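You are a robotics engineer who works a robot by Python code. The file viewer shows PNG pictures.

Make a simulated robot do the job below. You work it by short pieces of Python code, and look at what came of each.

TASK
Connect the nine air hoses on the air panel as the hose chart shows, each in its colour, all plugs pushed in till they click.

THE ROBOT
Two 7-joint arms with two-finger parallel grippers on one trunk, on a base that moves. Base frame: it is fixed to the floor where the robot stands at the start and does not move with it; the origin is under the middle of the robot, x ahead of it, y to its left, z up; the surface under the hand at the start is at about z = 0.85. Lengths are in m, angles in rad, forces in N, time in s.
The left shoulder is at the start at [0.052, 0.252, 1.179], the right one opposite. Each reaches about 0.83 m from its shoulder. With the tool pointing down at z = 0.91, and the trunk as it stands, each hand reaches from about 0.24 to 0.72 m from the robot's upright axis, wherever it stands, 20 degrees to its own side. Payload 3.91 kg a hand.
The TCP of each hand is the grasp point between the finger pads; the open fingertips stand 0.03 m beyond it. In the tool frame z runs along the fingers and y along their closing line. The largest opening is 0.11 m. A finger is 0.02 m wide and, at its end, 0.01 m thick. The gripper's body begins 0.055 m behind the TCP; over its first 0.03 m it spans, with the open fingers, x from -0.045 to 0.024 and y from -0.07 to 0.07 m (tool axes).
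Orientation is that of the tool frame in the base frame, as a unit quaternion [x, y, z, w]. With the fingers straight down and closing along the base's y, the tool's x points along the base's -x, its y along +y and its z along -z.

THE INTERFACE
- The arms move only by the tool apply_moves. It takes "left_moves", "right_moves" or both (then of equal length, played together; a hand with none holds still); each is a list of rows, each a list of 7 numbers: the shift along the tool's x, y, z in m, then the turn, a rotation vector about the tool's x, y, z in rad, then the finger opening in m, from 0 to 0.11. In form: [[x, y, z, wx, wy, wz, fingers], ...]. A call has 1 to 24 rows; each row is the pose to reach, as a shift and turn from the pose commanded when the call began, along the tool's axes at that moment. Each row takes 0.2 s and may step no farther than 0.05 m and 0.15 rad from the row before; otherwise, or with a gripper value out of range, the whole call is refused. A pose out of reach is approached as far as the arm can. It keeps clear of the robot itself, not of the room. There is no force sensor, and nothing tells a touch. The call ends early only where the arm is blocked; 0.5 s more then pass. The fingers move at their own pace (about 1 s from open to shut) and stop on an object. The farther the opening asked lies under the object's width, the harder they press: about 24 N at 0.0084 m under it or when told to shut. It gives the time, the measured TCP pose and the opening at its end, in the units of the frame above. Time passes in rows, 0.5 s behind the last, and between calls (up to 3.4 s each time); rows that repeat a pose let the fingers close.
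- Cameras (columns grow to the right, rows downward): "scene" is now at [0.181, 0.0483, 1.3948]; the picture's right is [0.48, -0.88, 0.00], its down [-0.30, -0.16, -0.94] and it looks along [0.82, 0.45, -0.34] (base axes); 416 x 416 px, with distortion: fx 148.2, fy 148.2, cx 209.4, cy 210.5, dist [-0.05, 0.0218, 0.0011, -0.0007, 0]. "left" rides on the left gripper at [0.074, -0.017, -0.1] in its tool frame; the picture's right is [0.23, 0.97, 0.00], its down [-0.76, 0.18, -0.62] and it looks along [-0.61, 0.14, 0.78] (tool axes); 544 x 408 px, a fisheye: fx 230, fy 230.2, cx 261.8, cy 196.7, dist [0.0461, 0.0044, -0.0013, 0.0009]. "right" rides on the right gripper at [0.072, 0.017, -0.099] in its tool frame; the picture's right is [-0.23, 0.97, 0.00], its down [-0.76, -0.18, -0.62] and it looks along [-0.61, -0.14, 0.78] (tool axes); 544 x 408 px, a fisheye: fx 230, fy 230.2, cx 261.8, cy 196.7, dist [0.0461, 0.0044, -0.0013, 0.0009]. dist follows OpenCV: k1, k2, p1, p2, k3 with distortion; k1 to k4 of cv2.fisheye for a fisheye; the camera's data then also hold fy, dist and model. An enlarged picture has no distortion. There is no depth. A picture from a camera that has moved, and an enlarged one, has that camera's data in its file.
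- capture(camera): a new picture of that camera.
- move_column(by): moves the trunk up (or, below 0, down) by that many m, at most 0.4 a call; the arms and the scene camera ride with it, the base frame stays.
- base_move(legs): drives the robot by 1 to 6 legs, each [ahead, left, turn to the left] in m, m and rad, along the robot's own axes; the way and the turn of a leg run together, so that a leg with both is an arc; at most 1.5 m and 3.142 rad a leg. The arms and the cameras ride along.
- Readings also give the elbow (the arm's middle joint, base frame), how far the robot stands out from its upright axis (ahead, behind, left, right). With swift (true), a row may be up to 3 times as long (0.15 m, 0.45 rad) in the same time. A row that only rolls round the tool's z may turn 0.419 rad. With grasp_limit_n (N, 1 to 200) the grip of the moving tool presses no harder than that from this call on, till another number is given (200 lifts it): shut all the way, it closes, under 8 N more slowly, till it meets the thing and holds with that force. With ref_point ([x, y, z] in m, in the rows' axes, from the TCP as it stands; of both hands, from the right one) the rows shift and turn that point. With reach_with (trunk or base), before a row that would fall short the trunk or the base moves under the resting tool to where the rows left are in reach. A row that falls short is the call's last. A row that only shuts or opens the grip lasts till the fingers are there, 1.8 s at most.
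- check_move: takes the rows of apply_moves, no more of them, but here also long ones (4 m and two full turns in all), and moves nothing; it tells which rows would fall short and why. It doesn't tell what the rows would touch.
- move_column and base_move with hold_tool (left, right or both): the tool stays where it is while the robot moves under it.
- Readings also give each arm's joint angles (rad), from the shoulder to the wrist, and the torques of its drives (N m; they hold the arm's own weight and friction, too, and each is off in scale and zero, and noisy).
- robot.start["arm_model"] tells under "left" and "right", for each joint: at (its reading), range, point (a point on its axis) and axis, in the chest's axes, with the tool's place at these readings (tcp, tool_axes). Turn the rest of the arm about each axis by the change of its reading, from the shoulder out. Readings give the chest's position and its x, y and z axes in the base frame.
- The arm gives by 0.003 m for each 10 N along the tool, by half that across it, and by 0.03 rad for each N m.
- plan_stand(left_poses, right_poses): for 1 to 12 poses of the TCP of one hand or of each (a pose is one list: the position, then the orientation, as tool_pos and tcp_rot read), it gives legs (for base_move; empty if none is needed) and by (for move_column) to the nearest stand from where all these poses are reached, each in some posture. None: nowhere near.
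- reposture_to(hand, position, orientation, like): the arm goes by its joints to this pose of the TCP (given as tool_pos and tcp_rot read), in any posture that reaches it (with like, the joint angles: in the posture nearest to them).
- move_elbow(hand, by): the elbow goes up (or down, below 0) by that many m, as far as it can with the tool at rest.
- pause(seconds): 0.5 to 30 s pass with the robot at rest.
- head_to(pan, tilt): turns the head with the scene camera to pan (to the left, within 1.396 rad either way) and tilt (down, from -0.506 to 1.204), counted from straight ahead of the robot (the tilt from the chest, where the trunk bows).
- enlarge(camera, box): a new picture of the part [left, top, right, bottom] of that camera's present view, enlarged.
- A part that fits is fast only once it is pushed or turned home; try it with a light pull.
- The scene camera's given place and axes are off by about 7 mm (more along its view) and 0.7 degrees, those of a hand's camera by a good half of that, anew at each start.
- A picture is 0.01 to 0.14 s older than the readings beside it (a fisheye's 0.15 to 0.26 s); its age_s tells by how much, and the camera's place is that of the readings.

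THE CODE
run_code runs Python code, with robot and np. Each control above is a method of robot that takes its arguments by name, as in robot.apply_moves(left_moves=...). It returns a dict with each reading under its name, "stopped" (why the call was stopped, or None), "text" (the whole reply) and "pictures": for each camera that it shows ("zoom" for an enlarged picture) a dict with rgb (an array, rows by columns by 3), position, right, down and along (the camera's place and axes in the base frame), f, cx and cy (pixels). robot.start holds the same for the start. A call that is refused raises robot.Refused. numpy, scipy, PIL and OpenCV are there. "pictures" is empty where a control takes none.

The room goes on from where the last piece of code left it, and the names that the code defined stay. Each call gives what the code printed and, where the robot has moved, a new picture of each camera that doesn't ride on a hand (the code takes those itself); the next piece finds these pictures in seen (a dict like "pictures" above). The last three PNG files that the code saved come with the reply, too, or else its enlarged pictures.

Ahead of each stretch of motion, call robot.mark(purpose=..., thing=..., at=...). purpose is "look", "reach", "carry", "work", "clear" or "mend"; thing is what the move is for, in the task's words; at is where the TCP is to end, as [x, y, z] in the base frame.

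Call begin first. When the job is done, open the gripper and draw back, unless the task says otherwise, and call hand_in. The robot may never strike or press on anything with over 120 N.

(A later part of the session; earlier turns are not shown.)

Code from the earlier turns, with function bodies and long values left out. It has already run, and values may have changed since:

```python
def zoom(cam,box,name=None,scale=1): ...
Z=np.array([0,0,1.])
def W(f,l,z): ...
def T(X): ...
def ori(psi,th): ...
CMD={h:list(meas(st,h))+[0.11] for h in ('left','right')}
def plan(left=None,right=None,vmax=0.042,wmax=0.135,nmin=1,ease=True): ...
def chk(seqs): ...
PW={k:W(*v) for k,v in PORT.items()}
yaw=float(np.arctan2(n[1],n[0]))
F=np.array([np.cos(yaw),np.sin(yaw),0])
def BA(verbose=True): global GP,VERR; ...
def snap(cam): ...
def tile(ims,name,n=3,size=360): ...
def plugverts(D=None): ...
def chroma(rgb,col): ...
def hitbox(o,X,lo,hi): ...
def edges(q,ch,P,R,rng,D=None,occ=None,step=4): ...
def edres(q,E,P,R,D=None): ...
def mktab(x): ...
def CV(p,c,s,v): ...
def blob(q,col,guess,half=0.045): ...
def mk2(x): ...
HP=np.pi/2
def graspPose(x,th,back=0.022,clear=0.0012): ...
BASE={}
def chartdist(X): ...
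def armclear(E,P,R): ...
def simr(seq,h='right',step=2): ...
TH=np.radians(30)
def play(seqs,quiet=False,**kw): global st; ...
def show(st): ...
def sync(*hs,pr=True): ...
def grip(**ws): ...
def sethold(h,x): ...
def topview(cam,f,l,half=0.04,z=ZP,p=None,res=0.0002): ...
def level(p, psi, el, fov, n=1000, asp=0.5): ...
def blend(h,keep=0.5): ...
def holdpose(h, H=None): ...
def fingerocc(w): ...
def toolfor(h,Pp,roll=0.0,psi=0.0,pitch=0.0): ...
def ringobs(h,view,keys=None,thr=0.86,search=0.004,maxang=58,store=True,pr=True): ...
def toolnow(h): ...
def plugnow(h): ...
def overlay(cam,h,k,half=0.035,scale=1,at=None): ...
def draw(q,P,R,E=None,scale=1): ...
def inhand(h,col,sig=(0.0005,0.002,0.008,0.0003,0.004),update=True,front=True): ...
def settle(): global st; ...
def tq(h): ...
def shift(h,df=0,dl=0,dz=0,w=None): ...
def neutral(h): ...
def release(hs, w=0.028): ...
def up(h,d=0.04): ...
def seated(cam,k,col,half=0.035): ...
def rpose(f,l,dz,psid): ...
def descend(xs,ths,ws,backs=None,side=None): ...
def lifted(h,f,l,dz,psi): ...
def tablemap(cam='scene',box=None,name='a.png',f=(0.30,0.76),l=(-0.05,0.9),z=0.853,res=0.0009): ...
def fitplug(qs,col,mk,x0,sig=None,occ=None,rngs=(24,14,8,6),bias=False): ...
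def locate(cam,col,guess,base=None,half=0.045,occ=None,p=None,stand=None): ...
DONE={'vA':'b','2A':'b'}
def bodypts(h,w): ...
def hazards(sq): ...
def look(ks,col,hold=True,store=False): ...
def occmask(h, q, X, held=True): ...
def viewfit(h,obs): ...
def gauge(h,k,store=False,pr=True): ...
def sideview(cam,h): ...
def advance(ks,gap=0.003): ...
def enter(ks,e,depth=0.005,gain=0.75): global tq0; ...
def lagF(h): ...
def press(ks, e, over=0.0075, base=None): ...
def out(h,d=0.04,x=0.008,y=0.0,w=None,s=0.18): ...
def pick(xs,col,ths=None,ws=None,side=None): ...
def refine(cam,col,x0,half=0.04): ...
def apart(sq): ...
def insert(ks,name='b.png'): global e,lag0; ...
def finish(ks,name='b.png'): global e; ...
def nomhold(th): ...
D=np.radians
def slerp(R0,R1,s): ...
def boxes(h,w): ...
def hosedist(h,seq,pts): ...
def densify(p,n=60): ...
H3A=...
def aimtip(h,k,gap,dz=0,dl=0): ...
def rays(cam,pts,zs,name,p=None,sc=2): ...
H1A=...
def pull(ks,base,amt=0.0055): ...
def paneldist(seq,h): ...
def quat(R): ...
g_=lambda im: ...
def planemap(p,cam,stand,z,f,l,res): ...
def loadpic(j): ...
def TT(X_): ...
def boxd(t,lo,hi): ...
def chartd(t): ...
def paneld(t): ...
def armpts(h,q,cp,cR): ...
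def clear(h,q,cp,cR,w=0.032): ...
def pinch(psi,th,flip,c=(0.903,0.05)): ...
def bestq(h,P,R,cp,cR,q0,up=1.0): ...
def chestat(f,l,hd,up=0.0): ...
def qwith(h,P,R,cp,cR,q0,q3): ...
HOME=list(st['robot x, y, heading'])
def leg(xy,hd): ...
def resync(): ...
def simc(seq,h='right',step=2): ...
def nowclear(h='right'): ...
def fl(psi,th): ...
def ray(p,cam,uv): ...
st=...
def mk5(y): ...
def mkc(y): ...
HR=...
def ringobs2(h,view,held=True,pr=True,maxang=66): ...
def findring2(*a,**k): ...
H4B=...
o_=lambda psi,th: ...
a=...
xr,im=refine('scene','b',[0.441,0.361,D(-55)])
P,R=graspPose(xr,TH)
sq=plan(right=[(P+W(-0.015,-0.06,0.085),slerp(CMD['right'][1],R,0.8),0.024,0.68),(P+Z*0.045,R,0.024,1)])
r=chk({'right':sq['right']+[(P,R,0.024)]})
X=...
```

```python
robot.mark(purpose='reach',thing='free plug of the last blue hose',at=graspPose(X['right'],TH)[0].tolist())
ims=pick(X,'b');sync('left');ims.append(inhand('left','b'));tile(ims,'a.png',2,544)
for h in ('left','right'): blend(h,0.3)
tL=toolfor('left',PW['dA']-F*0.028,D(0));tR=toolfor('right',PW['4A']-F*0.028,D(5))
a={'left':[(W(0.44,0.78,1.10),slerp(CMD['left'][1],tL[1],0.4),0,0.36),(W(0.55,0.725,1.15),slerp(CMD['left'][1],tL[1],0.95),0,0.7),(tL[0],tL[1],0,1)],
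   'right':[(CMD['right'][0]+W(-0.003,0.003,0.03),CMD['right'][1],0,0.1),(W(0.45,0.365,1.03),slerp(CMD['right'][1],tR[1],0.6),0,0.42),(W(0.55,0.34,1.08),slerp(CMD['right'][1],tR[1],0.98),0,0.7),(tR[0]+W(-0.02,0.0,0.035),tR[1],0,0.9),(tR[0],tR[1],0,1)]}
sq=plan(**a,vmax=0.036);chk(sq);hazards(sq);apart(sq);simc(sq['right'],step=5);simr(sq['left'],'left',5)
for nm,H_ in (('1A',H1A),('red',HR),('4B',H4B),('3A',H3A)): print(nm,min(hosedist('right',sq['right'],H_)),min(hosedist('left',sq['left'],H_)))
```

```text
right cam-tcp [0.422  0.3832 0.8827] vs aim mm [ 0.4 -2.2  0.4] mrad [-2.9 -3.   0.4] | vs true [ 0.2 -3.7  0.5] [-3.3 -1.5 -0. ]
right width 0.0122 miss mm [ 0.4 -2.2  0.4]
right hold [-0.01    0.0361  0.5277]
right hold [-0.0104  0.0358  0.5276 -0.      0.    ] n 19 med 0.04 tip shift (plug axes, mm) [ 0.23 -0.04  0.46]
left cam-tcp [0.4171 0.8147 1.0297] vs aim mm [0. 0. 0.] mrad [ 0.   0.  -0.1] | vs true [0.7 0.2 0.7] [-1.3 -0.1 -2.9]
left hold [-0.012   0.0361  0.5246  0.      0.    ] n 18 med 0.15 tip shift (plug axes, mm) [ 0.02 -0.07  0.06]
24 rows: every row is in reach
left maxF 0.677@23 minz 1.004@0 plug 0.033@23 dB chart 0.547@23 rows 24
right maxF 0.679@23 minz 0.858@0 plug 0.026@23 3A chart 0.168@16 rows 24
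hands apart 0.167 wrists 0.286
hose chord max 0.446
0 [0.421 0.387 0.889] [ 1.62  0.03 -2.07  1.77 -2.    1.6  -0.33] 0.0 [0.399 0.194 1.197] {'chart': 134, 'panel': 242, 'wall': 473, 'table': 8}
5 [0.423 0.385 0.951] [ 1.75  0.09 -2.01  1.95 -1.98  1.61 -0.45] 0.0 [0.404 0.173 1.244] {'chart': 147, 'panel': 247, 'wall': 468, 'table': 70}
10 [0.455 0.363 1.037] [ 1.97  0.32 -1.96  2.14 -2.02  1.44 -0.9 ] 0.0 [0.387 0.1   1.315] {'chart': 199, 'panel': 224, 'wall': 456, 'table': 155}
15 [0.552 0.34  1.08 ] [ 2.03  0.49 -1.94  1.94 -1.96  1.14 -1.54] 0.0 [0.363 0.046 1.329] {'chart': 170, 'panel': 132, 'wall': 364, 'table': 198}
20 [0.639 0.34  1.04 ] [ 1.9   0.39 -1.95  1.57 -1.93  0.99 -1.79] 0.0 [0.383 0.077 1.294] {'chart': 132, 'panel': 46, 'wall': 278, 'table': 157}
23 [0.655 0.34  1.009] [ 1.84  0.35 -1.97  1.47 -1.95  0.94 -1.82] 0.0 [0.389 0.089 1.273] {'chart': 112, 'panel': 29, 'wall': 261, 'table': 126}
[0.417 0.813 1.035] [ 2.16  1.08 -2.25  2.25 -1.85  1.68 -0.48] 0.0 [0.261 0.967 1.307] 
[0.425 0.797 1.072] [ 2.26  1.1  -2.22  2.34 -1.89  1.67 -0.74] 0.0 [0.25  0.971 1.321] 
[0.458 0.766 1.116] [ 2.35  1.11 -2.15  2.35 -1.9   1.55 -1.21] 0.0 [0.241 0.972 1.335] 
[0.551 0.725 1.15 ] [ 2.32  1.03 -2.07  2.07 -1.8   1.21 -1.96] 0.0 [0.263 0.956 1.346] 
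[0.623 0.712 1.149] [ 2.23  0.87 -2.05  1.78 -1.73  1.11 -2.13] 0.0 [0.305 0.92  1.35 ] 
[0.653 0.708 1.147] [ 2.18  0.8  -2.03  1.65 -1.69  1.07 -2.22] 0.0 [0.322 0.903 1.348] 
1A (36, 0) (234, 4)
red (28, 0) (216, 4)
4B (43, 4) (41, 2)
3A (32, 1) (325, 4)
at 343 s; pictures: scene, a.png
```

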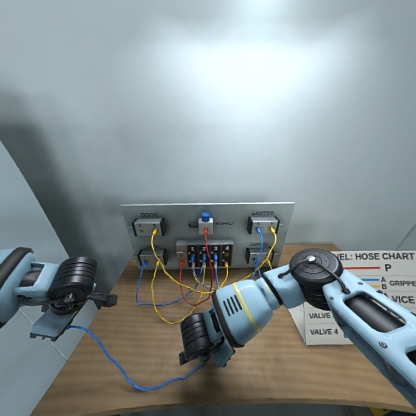

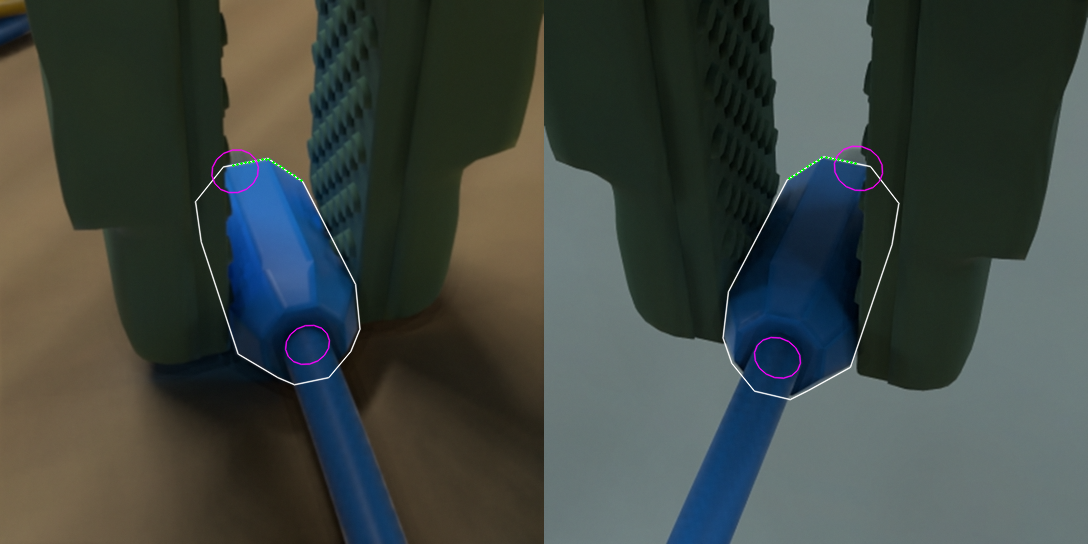

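```python
robot.mark(purpose='carry',thing='blue hose to VALVE 4 A and DOOR A',at=tR[0].tolist())
play(sq);settle();sync();ks={'left':'dA','right':'4A'};look(ks,'b')
tile([overlay(h,h,k,0.025) for h,k in ks.items()],'b.png',2,544)
p=snap('scene');zoom('scene',[95,180,325,350],'c.png',2)
```

```text
t 347.8 stopped: None
left tcp [0.6519 0.7094 1.1475] w 0.012 elbow [0.32  0.906 1.351] q [ 2.2   0.81 -2.05  1.66 -1.69  1.07 -2.22] 
right tcp [0.6542 0.3381 1.01  ] w 0.0122 elbow [0.389 0.088 1.277] q [ 1.85  0.35 -1.98  1.47 -1.94  0.94 -1.82] {'elbow': np.float64(0.239), 'fore': np.float64(0.171), 'hand': np.float64(0.219)}
left cam-tcp [0.6516 0.7085 1.1485] vs aim mm [-1.8  0.4  1.3] mrad [ 0.9 -1.3  1.8] | vs true [-1.7  0.3  1.6] [ 0.5 -1.4  1. ]
right cam-tcp [0.6563 0.3381 1.0085] vs aim mm [ 1.4 -1.8 -0.1] mrad [-1.8  4.7 -0.5] | vs true [ 1.4 -2.8  0.2] [-2.8  4.2 -0.5]
left hold [-0.0119  0.036   0.5246  0.0001  0.    ] n 18 med 0.16 tip shift (plug axes, mm) [-0.03  0.06  0.  ]
left lv93 4A 0.96/1.00(-0.0,0.1)
left dA tip-port mm [-18.57   1.6   -0.44] face gap 30.07 dir [1.    0.002 0.001] n 1 viewcorr [ 1.2 -1.6  0.6  0.2  0.6  1.1]
right hold [-0.0104  0.0358  0.5275 -0.0001  0.    ] n 18 med 0.12 tip shift (plug axes, mm) [-0.03 -0.08  0.  ]
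right rv94 4A 0.98/0.17(-0.0,-0.2)
right 4A tip-port mm [-14.98  -1.83   0.23] face gap 26.48 dir [ 1.    -0.    -0.004] n 1 viewcorr [ 0.3  0.5  0.  -0.2  0.1  0. ]
at 348 s; pictures: scene, a.png, b.png, c.png
```

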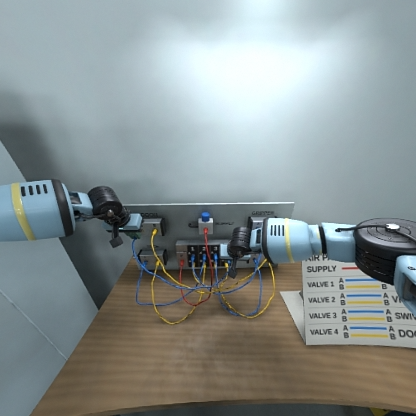

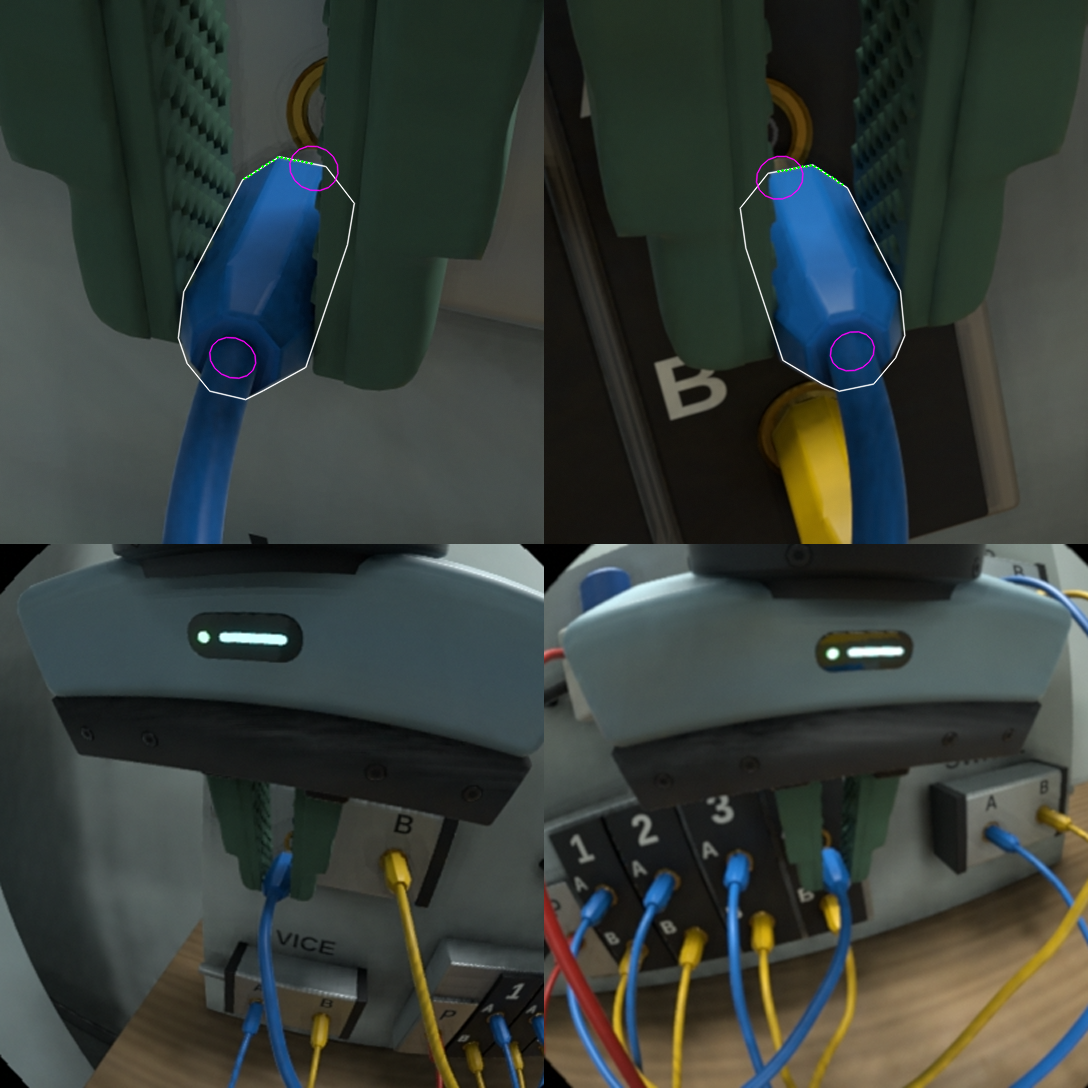

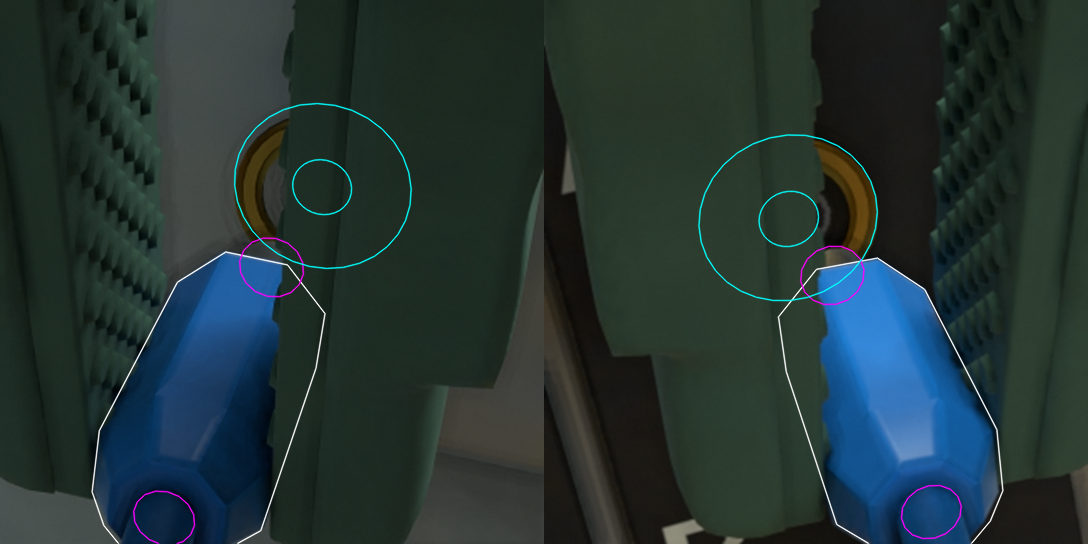

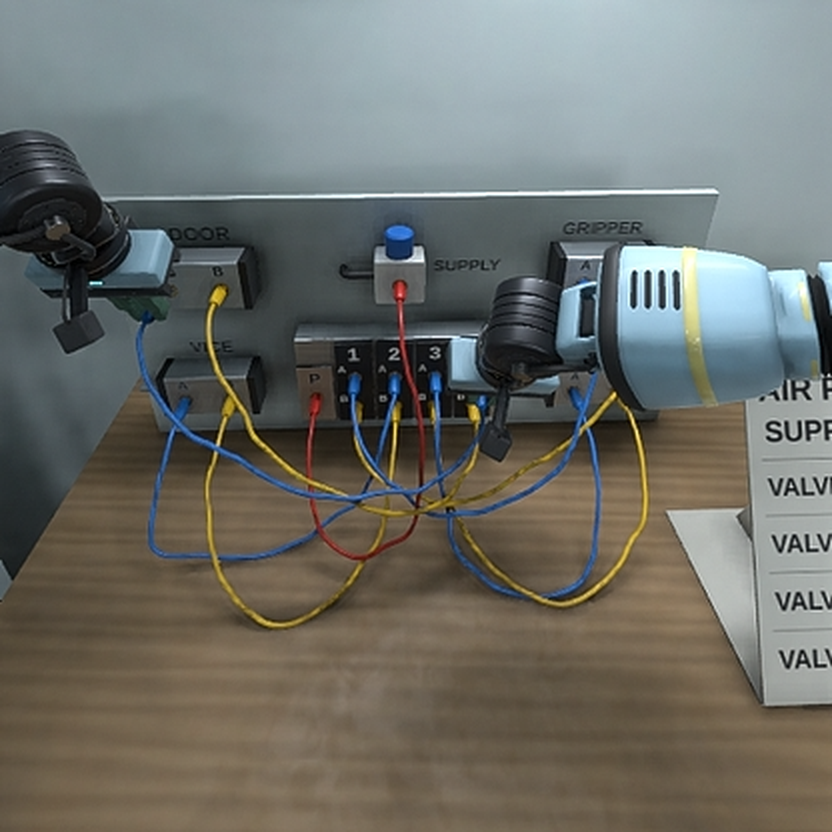

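```python
r=chk(plan(left=[shift('left',0.042)],right=[shift('right',0.04)],vmax=0.01))
e=advance(ks);lag0={h:lagF(h) for h in ks}
ims=[overlay(h,h,k,0.022) for h,k in ks.items()]+[overlay('left','right','4A',0.012,at=PW['4A']+W(-0.008,0,0.0))]
tile(ims,'b.png',3,544)
```

```text
6 rows: every row is in reach
left lv95 dA 0.97/0.17(-0.1,-0.1)
left dA tip-port mm [-1.55 -0.99  0.85] face gap 13.05 dir [1.    0.002 0.002] n 1 viewcorr [ 0.2  0.6  0.1 -0.2  0.1  0. ]
right rv96 4A 0.98/0.17(-0.3,-0.3)
right 4A tip-port mm [-3.86 -0.66  0.67] face gap 15.36 dir [ 1.    -0.002 -0.005] n 1 viewcorr [ 1.9  0.5  0.  -0.1  0.4  0. ]
at 350 s; pictures: scene, b.png
```

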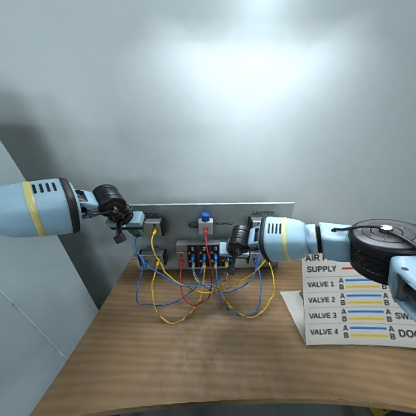

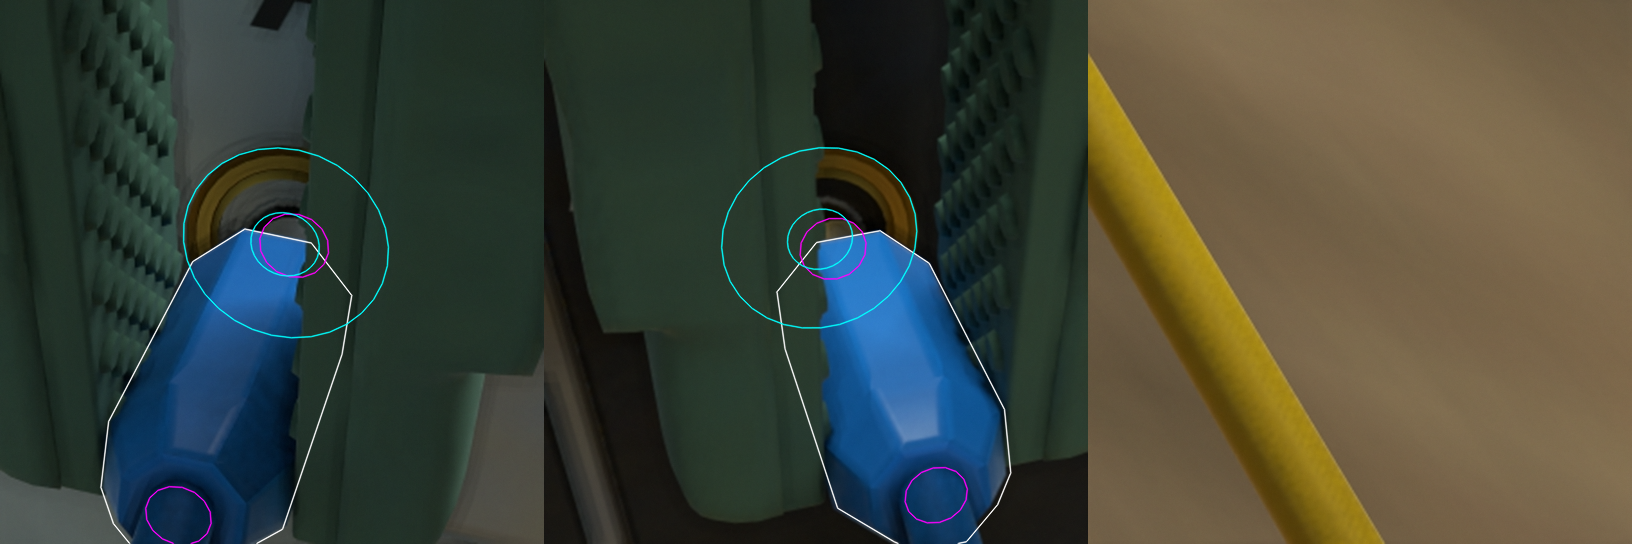

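```python
e=enter(ks,e)
tile([overlay(h,h,k,0.022) for h,k in ks.items()],'b.png',2,544)
```

```text
left dA tip-port mm [ 4.98 -1.96  0.22] face gap 6.52 dir [ 1.     0.001 -0.004] n 0 viewcorr [0. 0. 0. 0. 0. 0.]
right 4A tip-port mm [ 4.02  0.91 -1.05] face gap 7.48 dir [ 1.    -0.002 -0.012] n 0 viewcorr [0. 0. 0. 0. 0. 0.]
force {'left': array([ 4.4, -0.3,  0.9]), 'right': array([6.1, 2.3, 0.8])}
at 351 s; pictures: scene, b.png
```

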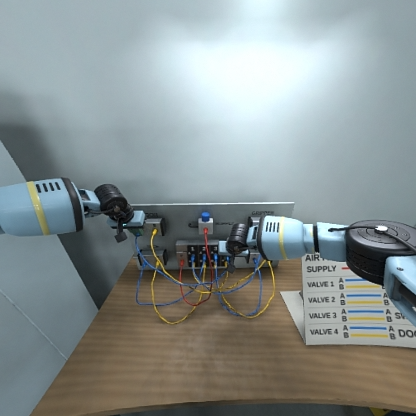

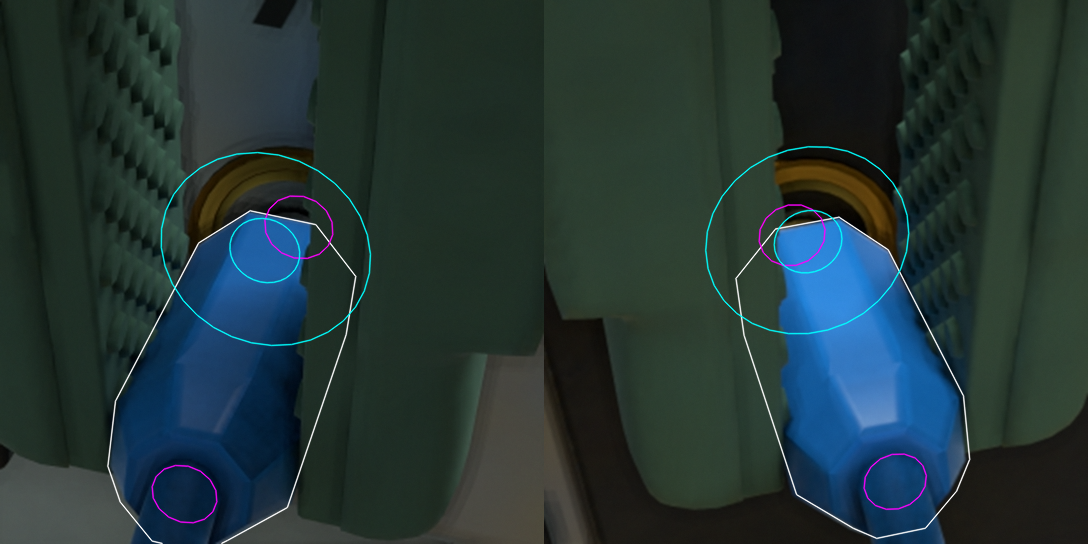

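```python
e['left']=e['left']-np.array([0.0008,0,0]);e=press(ks,e,0.009,lag0)
homeim=[overlay(h,h,k,0.02) for h,k in ks.items()];tile(homeim,'b.png',2,544)
```

```text
left dA tip-port mm [12.3  -0.82 -0.68] face gap -0.8 dir [ 1.     0.001 -0.017] n 0 viewcorr [0. 0. 0. 0. 0. 0.]
right 4A tip-port mm [11.78  0.72 -0.93] face gap -0.28 dir [ 1.    -0.005 -0.02 ] n 0 viewcorr [0. 0. 0. 0. 0. 0.]
force {'left': array([13.3,  0.3,  4.1]), 'right': array([20. ,  5.3, -2.8])} lag mm {'left': np.float64(8.7), 'right': np.float64(8.5)}
at 353 s; pictures: scene, b.png
```

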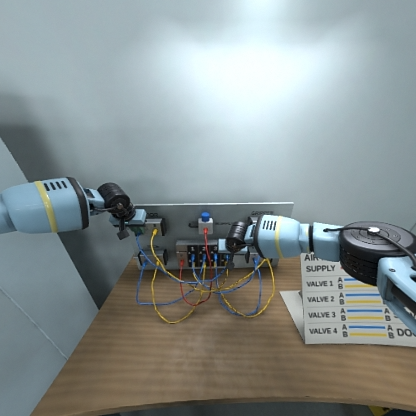

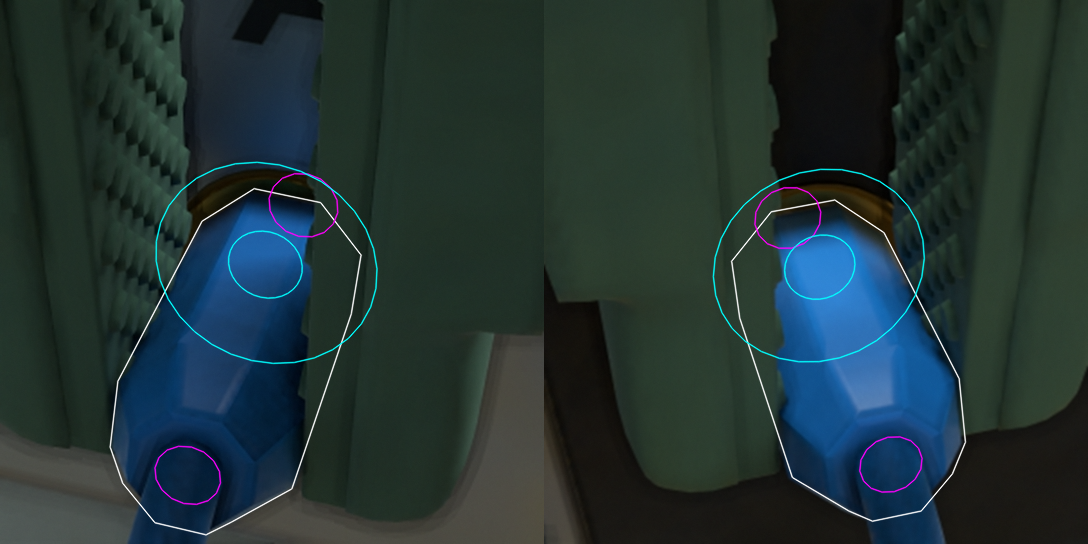

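```python
home=dict(e);e=pull(ks,lag0,0.006)
tile(homeim[:2]+[overlay(h,h,k,0.02) for h,k in ks.items()],'b.png',2,544);print({h:round((home[h][0]-e[h][0])*1000,2) for h in ks})
```

```text
left dA tip-port mm [11.    0.25 -1.55] face gap 0.5 dir [1.    0.001 0.008] n 0 viewcorr [0. 0. 0. 0. 0. 0.]
right 4A tip-port mm [11.63 -1.21 -0.39] face gap -0.13 dir [ 1.    -0.002  0.006] n 0 viewcorr [0. 0. 0. 0. 0. 0.]
force {'left': array([-9.4,  1.2,  1.9]), 'right': array([-8.4,  0.2, -0.9])} lag mm {'left': np.float64(-4.1), 'right': np.float64(-5.2)}
{'left': np.float64(1.3), 'right': np.float64(0.14)}
at 355 s; pictures: scene, b.png
```

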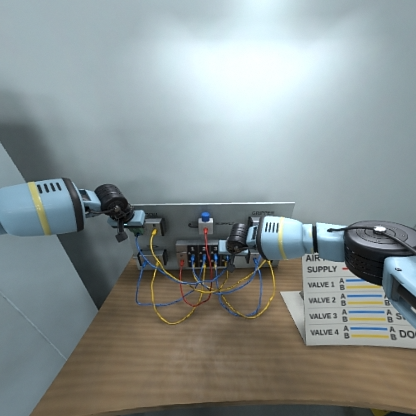

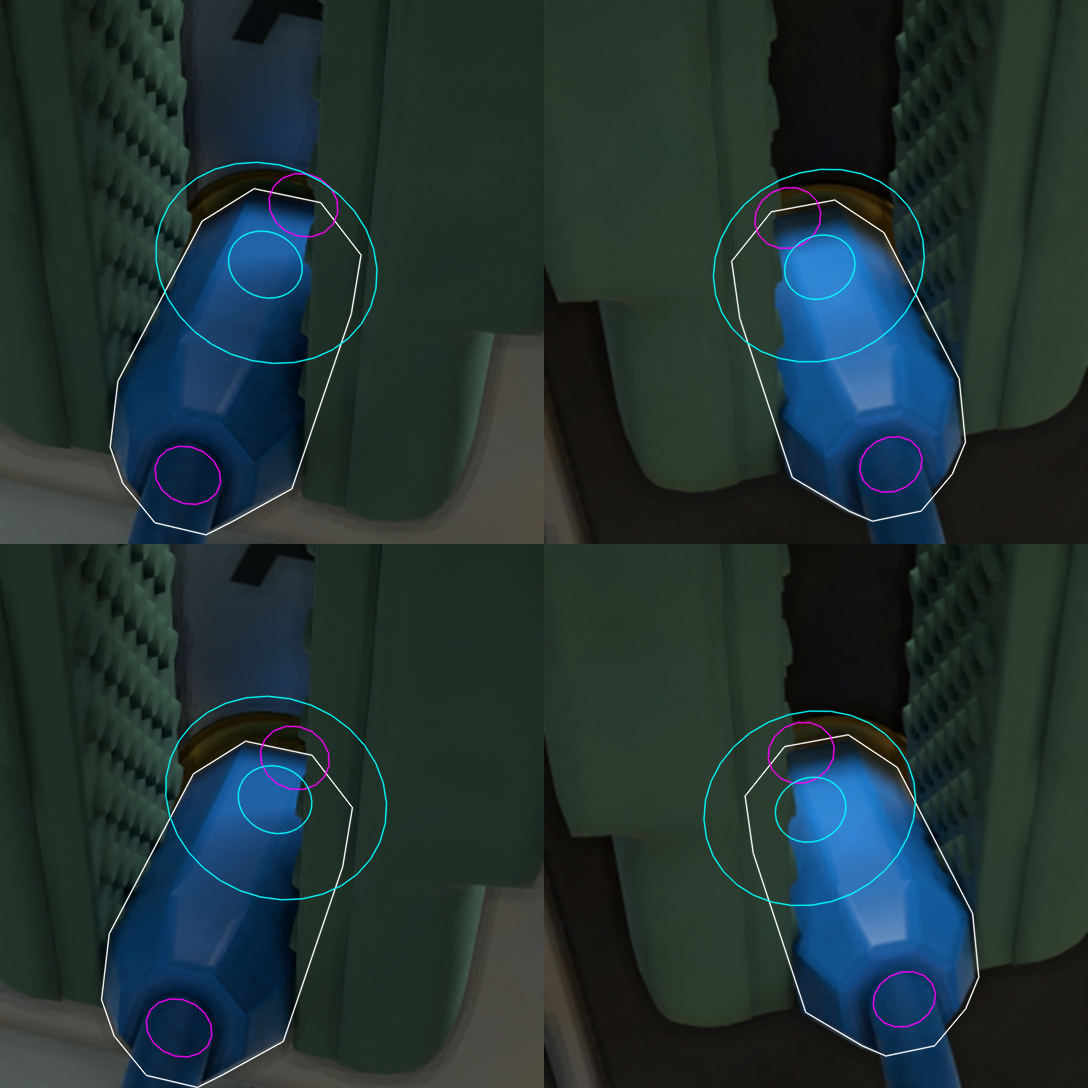

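```python
import inspect
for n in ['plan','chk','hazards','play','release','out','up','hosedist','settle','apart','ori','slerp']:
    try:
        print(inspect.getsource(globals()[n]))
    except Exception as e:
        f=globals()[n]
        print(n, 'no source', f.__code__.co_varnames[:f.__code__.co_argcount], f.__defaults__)
print(DONE)
for h in ['left','right']:
    print(h, CMD[h], T(CMD[h][0]))
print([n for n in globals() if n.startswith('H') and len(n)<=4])
```

```text
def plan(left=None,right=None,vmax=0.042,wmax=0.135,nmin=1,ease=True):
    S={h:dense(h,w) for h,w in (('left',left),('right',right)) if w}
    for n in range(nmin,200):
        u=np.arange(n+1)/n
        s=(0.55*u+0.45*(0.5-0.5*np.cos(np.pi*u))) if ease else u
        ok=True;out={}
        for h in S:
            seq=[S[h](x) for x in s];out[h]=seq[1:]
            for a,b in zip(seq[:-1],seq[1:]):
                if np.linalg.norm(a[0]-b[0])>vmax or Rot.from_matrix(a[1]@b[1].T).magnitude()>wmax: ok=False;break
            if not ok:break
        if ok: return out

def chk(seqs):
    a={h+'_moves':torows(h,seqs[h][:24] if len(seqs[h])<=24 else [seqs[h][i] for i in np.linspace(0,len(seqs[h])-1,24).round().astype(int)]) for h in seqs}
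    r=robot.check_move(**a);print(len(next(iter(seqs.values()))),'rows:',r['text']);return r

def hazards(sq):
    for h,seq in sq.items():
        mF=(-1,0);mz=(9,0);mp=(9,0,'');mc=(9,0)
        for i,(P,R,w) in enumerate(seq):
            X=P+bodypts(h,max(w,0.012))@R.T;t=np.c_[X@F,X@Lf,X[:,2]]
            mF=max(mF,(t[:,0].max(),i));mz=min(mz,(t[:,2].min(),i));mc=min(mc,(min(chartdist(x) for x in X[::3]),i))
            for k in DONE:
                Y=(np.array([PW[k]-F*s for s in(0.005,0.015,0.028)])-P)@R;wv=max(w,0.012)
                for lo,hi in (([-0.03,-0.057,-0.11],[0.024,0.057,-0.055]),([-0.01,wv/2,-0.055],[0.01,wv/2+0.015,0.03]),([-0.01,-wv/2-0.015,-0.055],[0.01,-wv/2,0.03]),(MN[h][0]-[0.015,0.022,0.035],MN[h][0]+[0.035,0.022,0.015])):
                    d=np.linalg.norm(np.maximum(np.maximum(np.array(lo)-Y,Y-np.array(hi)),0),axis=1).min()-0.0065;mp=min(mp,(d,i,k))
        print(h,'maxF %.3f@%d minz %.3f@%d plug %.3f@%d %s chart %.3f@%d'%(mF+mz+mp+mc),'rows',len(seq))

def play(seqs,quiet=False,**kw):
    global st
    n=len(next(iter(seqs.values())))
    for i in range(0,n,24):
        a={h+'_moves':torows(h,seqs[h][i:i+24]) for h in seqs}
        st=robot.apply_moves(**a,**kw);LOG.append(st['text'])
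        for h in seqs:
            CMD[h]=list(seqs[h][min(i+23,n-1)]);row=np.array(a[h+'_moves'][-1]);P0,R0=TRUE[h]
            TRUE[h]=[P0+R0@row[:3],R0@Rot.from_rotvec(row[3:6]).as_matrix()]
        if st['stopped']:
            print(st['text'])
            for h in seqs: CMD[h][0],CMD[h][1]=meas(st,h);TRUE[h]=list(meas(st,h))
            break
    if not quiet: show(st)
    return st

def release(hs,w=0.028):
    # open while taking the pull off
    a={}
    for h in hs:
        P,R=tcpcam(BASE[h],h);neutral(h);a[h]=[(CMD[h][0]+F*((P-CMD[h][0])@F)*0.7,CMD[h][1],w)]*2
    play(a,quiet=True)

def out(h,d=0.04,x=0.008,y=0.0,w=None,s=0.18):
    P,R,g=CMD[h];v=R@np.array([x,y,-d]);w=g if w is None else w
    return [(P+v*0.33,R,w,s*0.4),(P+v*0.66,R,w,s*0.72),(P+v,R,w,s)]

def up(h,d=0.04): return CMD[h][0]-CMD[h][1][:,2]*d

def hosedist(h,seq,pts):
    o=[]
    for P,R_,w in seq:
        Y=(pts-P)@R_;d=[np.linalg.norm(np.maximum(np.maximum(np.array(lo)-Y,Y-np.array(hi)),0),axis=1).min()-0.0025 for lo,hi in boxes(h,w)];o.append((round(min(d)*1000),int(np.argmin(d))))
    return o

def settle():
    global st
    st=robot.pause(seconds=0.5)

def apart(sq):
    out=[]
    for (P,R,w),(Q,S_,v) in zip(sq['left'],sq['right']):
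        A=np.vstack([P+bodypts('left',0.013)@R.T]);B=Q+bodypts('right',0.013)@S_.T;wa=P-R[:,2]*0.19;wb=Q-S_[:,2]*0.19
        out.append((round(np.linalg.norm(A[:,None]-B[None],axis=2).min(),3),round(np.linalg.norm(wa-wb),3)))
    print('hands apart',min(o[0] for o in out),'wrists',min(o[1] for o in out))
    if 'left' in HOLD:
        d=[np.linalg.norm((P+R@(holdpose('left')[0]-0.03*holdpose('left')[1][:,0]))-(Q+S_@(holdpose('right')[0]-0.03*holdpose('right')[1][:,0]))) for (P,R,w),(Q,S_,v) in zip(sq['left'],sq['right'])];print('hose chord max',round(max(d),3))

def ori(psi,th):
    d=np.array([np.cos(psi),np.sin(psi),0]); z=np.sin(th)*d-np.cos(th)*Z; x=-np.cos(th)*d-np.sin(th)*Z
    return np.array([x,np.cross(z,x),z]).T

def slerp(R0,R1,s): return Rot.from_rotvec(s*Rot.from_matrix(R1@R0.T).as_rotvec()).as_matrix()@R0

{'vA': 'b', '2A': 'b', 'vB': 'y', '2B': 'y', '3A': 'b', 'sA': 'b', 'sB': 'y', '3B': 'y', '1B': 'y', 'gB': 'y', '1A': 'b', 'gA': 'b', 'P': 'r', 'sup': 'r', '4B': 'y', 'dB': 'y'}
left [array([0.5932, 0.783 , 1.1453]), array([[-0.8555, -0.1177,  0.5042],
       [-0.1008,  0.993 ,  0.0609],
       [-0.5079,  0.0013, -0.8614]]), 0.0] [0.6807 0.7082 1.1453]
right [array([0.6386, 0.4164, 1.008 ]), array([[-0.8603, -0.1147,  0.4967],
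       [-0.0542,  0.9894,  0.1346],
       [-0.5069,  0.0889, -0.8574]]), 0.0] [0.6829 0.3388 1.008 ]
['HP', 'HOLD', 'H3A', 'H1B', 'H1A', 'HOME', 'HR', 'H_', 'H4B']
at 355 s; pictures: none, as the robot has not moved
```

```python
DONE['dA']='b';DONE['4A']='b'
print(HOME if 'HOME' in globals() else None)
print(st['text'])
sv={h:list(CMD[h]) for h in CMD}
for h in ('left','right'):
    CMD[h]=[sv[h][0],sv[h][1],0.024]
RL=CMD['left'][1];RR=CMD['right'][1]
wl=out('left',d=0.045,s=0.2)+[(W(0.57,0.712,1.195),RL,0.04,0.55),(W(0.45,0.72,1.18),slerp(RL,ori(yaw,D(30)),1),0.08,1.0)]
wr=out('right',d=0.045,s=0.2)+[(W(0.585,0.342,1.085),RR,0.03,0.5),(W(0.50,0.33,1.11),RR,0.05,0.8),(W(0.44,0.29,1.12),ori(yaw,D(30)),0.08,1.0)]
sq=plan(left=wl,right=wr)
hazards(sq)
for n in ['H1A','H1B','HR','H4B','H3A']:
    print(n,'R',hosedist('right',sq['right'],globals()[n]))
    print(n,'L',hosedist('left',sq['left'],globals()[n]))
for a,b in zip(sq['left'],sq['right']): print(np.round(T(a[0]),3),round(a[2],3),np.round(T(b[0]),3),round(b[2],3))
for h in sv: CMD[h]=sv[h]
chk(sq)
snap('left') if False else None
zoom('scene',[95,130,345,380],'a.png',2)
```

```text
[0.0168, 0.438, 0.099]
time: 355.0
left_tool_pos: [0.5935, 0.7823, 1.1459]
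left_tcp_rot: [-0.057, 0.963, 0.017, 0.263]
left_width: 0.012
left_joint angles: [2.15, 0.754, -2.018, 1.541, -1.669, 1.051, -2.279]
left_joint torques: [16.76, -1.99, 6.51, -0.66, 0.58, 0.89, 0.04]
left_elbow: [0.2276, 0.9244, 1.3448]
right_tool_pos: [0.6382, 0.4183, 1.0081]
right_tcp_rot: [-0.042, 0.963, 0.056, 0.261]
right_width: 0.0122
right_joint angles: [1.824, 0.304, -1.962, 1.346, -1.902, 0.913, -1.901]
right_joint torques: [17.21, -2.3, 8.43, 0.64, 1.22, 0.32, -0.09]
right_elbow: [0.3775, 0.1482, 1.2673]
trunk travel left (down, up): [-0.504, 0.01]
robot x, y, heading: [0.0127, 0.4409, 0.089]
stands out: [0.643, 0.28, 0.539, 0.403]
chest position: [0.0088, 0.4411, 1.2541]
chest axes: [[0.9818, 0.0877, -0.1683], [-0.0889, 0.996, 0.0], [0.1676, 0.0149, 0.9857]]
head pan, tilt: [0.0, 0.45]
left maxF 0.695@0 minz 1.125@0 plug 0.006@0 dA chart 0.549@0 rows 9
right maxF 0.698@0 minz 0.986@0 plug 0.006@0 4A chart 0.166@8 rows 9
H1A R [(40, 0), (38, 0), (47, 0), (67, 0), (66, 4), (75, 4), (89, 4), (108, 4), (128, 4)]
H1A L [(233, 4), (246, 4), (257, 4), (266, 4), (276, 4), (283, 4), (290, 4), (296, 4), (302, 4)]
H1B R [(64, 0), (68, 0), (83, 0), (88, 4), (94, 4), (106, 4), (120, 4), (135, 4), (151, 4)]
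H1B L [(266, 4), (281, 4), (292, 4), (301, 4), (308, 4), (313, 4), (318, 4), (324, 4), (327, 4)]
HR R [(35, 0), (34, 0), (41, 0), (51, 1), (48, 3), (63, 3), (89, 3), (119, 3), (143, 3)]
HR L [(218, 4), (235, 4), (247, 4), (254, 2), (259, 4), (263, 4), (270, 4), (278, 4), (281, 4)]
H4B R [(53, 4), (72, 4), (94, 4), (109, 3), (117, 3), (131, 3), (149, 3), (168, 3), (183, 3)]
H4B L [(36, 2), (45, 4), (58, 4), (71, 4), (87, 4), (105, 4), (126, 4), (146, 4), (160, 4)]
H3A R [(30, 3), (41, 3), (59, 3), (83, 3), (111, 3), (140, 3), (167, 3), (192, 3), (210, 3)]
H3A L [(322, 4), (332, 4), (339, 4), (344, 4), (349, 4), (355, 4), (361, 4), (364, 4), (368, 4)]
[0.672 0.708 1.156] 0.024 [0.674 0.338 1.019] 0.024
[0.656 0.708 1.176] 0.024 [0.658 0.336 1.037] 0.024
[0.631 0.709 1.187] 0.026 [0.633 0.337 1.058] 0.025
[0.599 0.71  1.193] 0.033 [0.602 0.341 1.077] 0.028
[0.565 0.712 1.195] 0.041 [0.567 0.342 1.092] 0.033
[0.531 0.714 1.194] 0.051 [0.528 0.337 1.103] 0.042
[0.499 0.716 1.19 ] 0.062 [0.493 0.327 1.112] 0.053
[0.471 0.718 1.185] 0.072 [0.463 0.309 1.117] 0.067
[0.45 0.72 1.18] 0.08 [0.44 0.29 1.12] 0.08
9 rows: every row is in reach
at 355 s; pictures: scene, a.png
```

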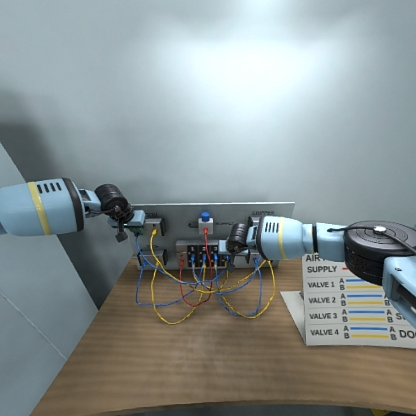

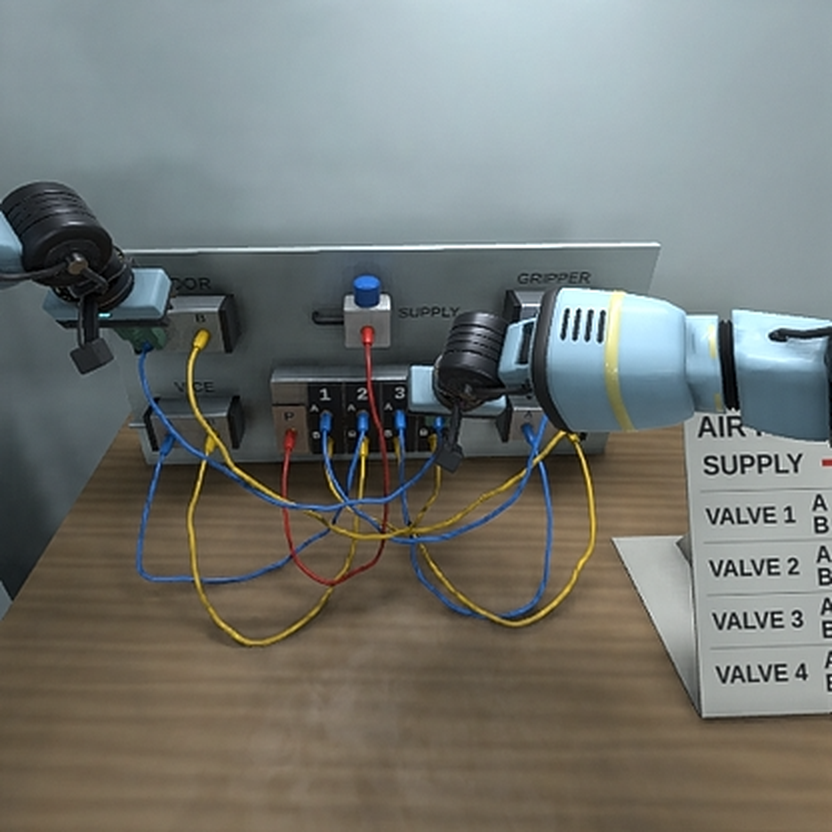

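```python
robot.mark(purpose='clear',thing='blue hose, VALVE 4 A to DOOR A',at=[float(x) for x in W(0.45,0.72,1.18)])
release(['left','right'],0.024)
print(st['left_width'],st['right_width'],st['stopped'])
RL=CMD['left'][1];RR=CMD['right'][1]
wl=out('left',d=0.045,s=0.2)+[(W(0.57,0.712,1.195),RL,0.04,0.55),(W(0.45,0.72,1.18),ori(yaw,D(30)),0.08,1.0)]
wr=out('right',d=0.045,s=0.2)+[(W(0.585,0.342,1.085),RR,0.03,0.5),(W(0.50,0.33,1.11),RR,0.05,0.8),(W(0.44,0.29,1.12),ori(yaw,D(30)),0.08,1.0)]
sq=plan(left=wl,right=wr,nmin=10)
if min(st['left_width'],st['right_width'])>0.019 and not st['stopped']:
    play(sq)
tile([seated('scene',k,DONE[k]) for k in DONE],'c.png',6,240)
zoom('scene',[95,170,345,360],'a.png',2)
```

```text
0.024 0.024 None
t 359.0 stopped: None
left tcp [0.4501 0.7194 1.1792] w 0.0804 elbow [0.203 0.991 1.33 ] q [ 2.45  1.23 -2.01  2.41 -1.73  1.37 -1.94] 
right tcp [0.4394 0.2891 1.1208] w 0.0799 elbow [ 0.317 -0.008  1.37 ] q [ 2.2   0.66 -1.93  2.37 -1.89  1.32 -1.41] {'elbow': np.float64(0.355), 'fore': np.float64(0.313), 'hand': np.float64(0.24)}
at 359 s; pictures: scene, c.png, a.png
```

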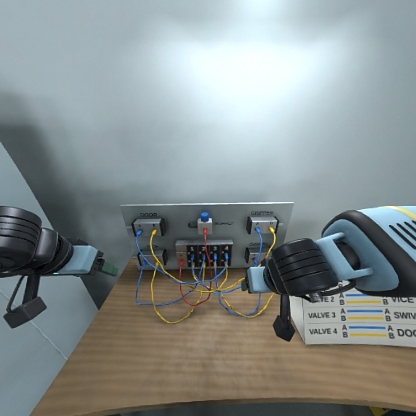

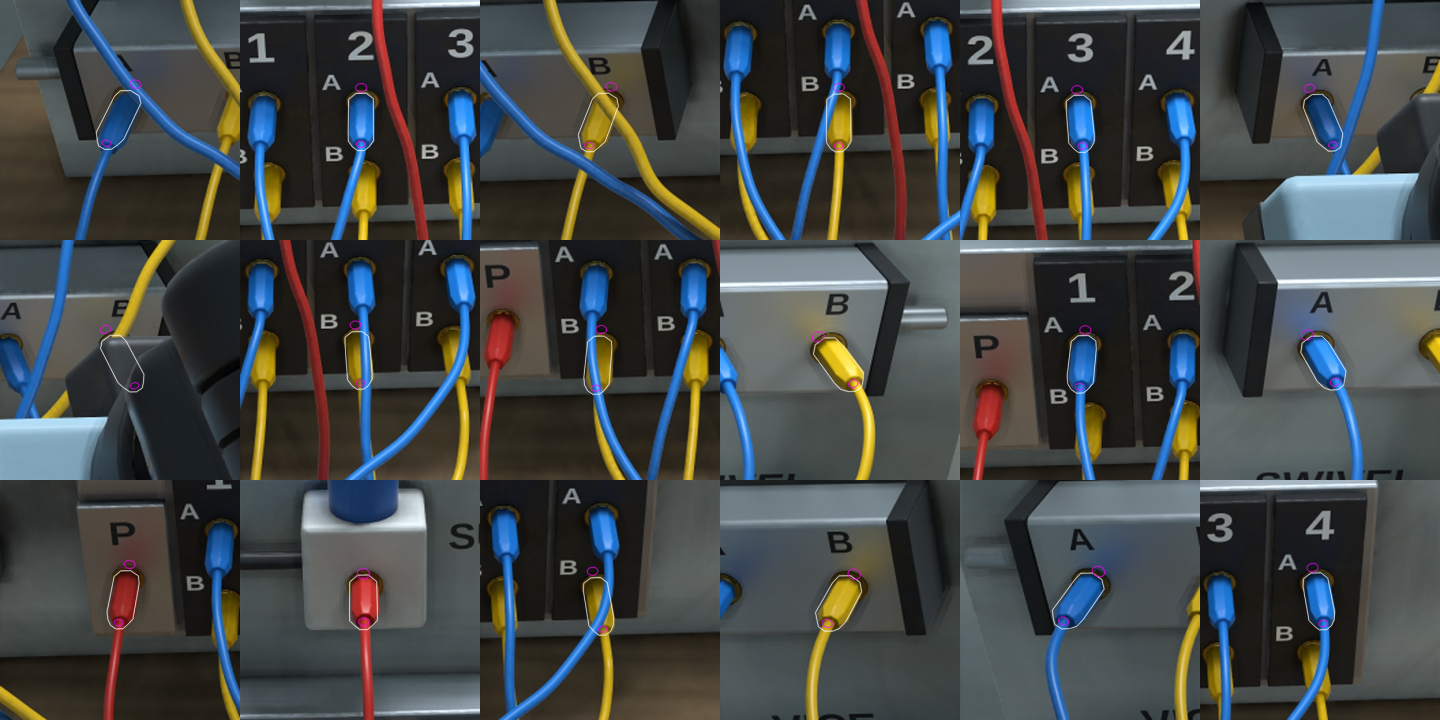

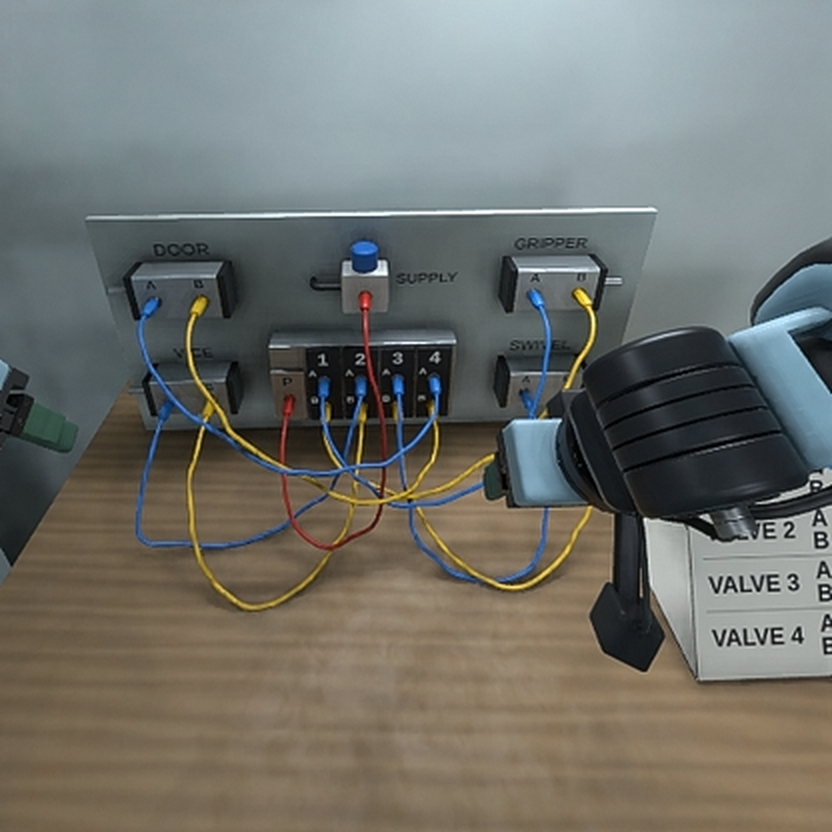

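```python
tile([seated('right',k,DONE[k]) for k in ['sA','sB','3A','3B','4A','4B','gA','gB']],'r.png',4,360)
tile([seated('left',k,DONE[k]) for k in ['dA','dB','vA','vB']]+[seated('scene',k,DONE[k]) for k in ['dA','dB','vA','vB']],'l.png',4,360)
```

```text
at 359 s; pictures: r.png, l.png
```

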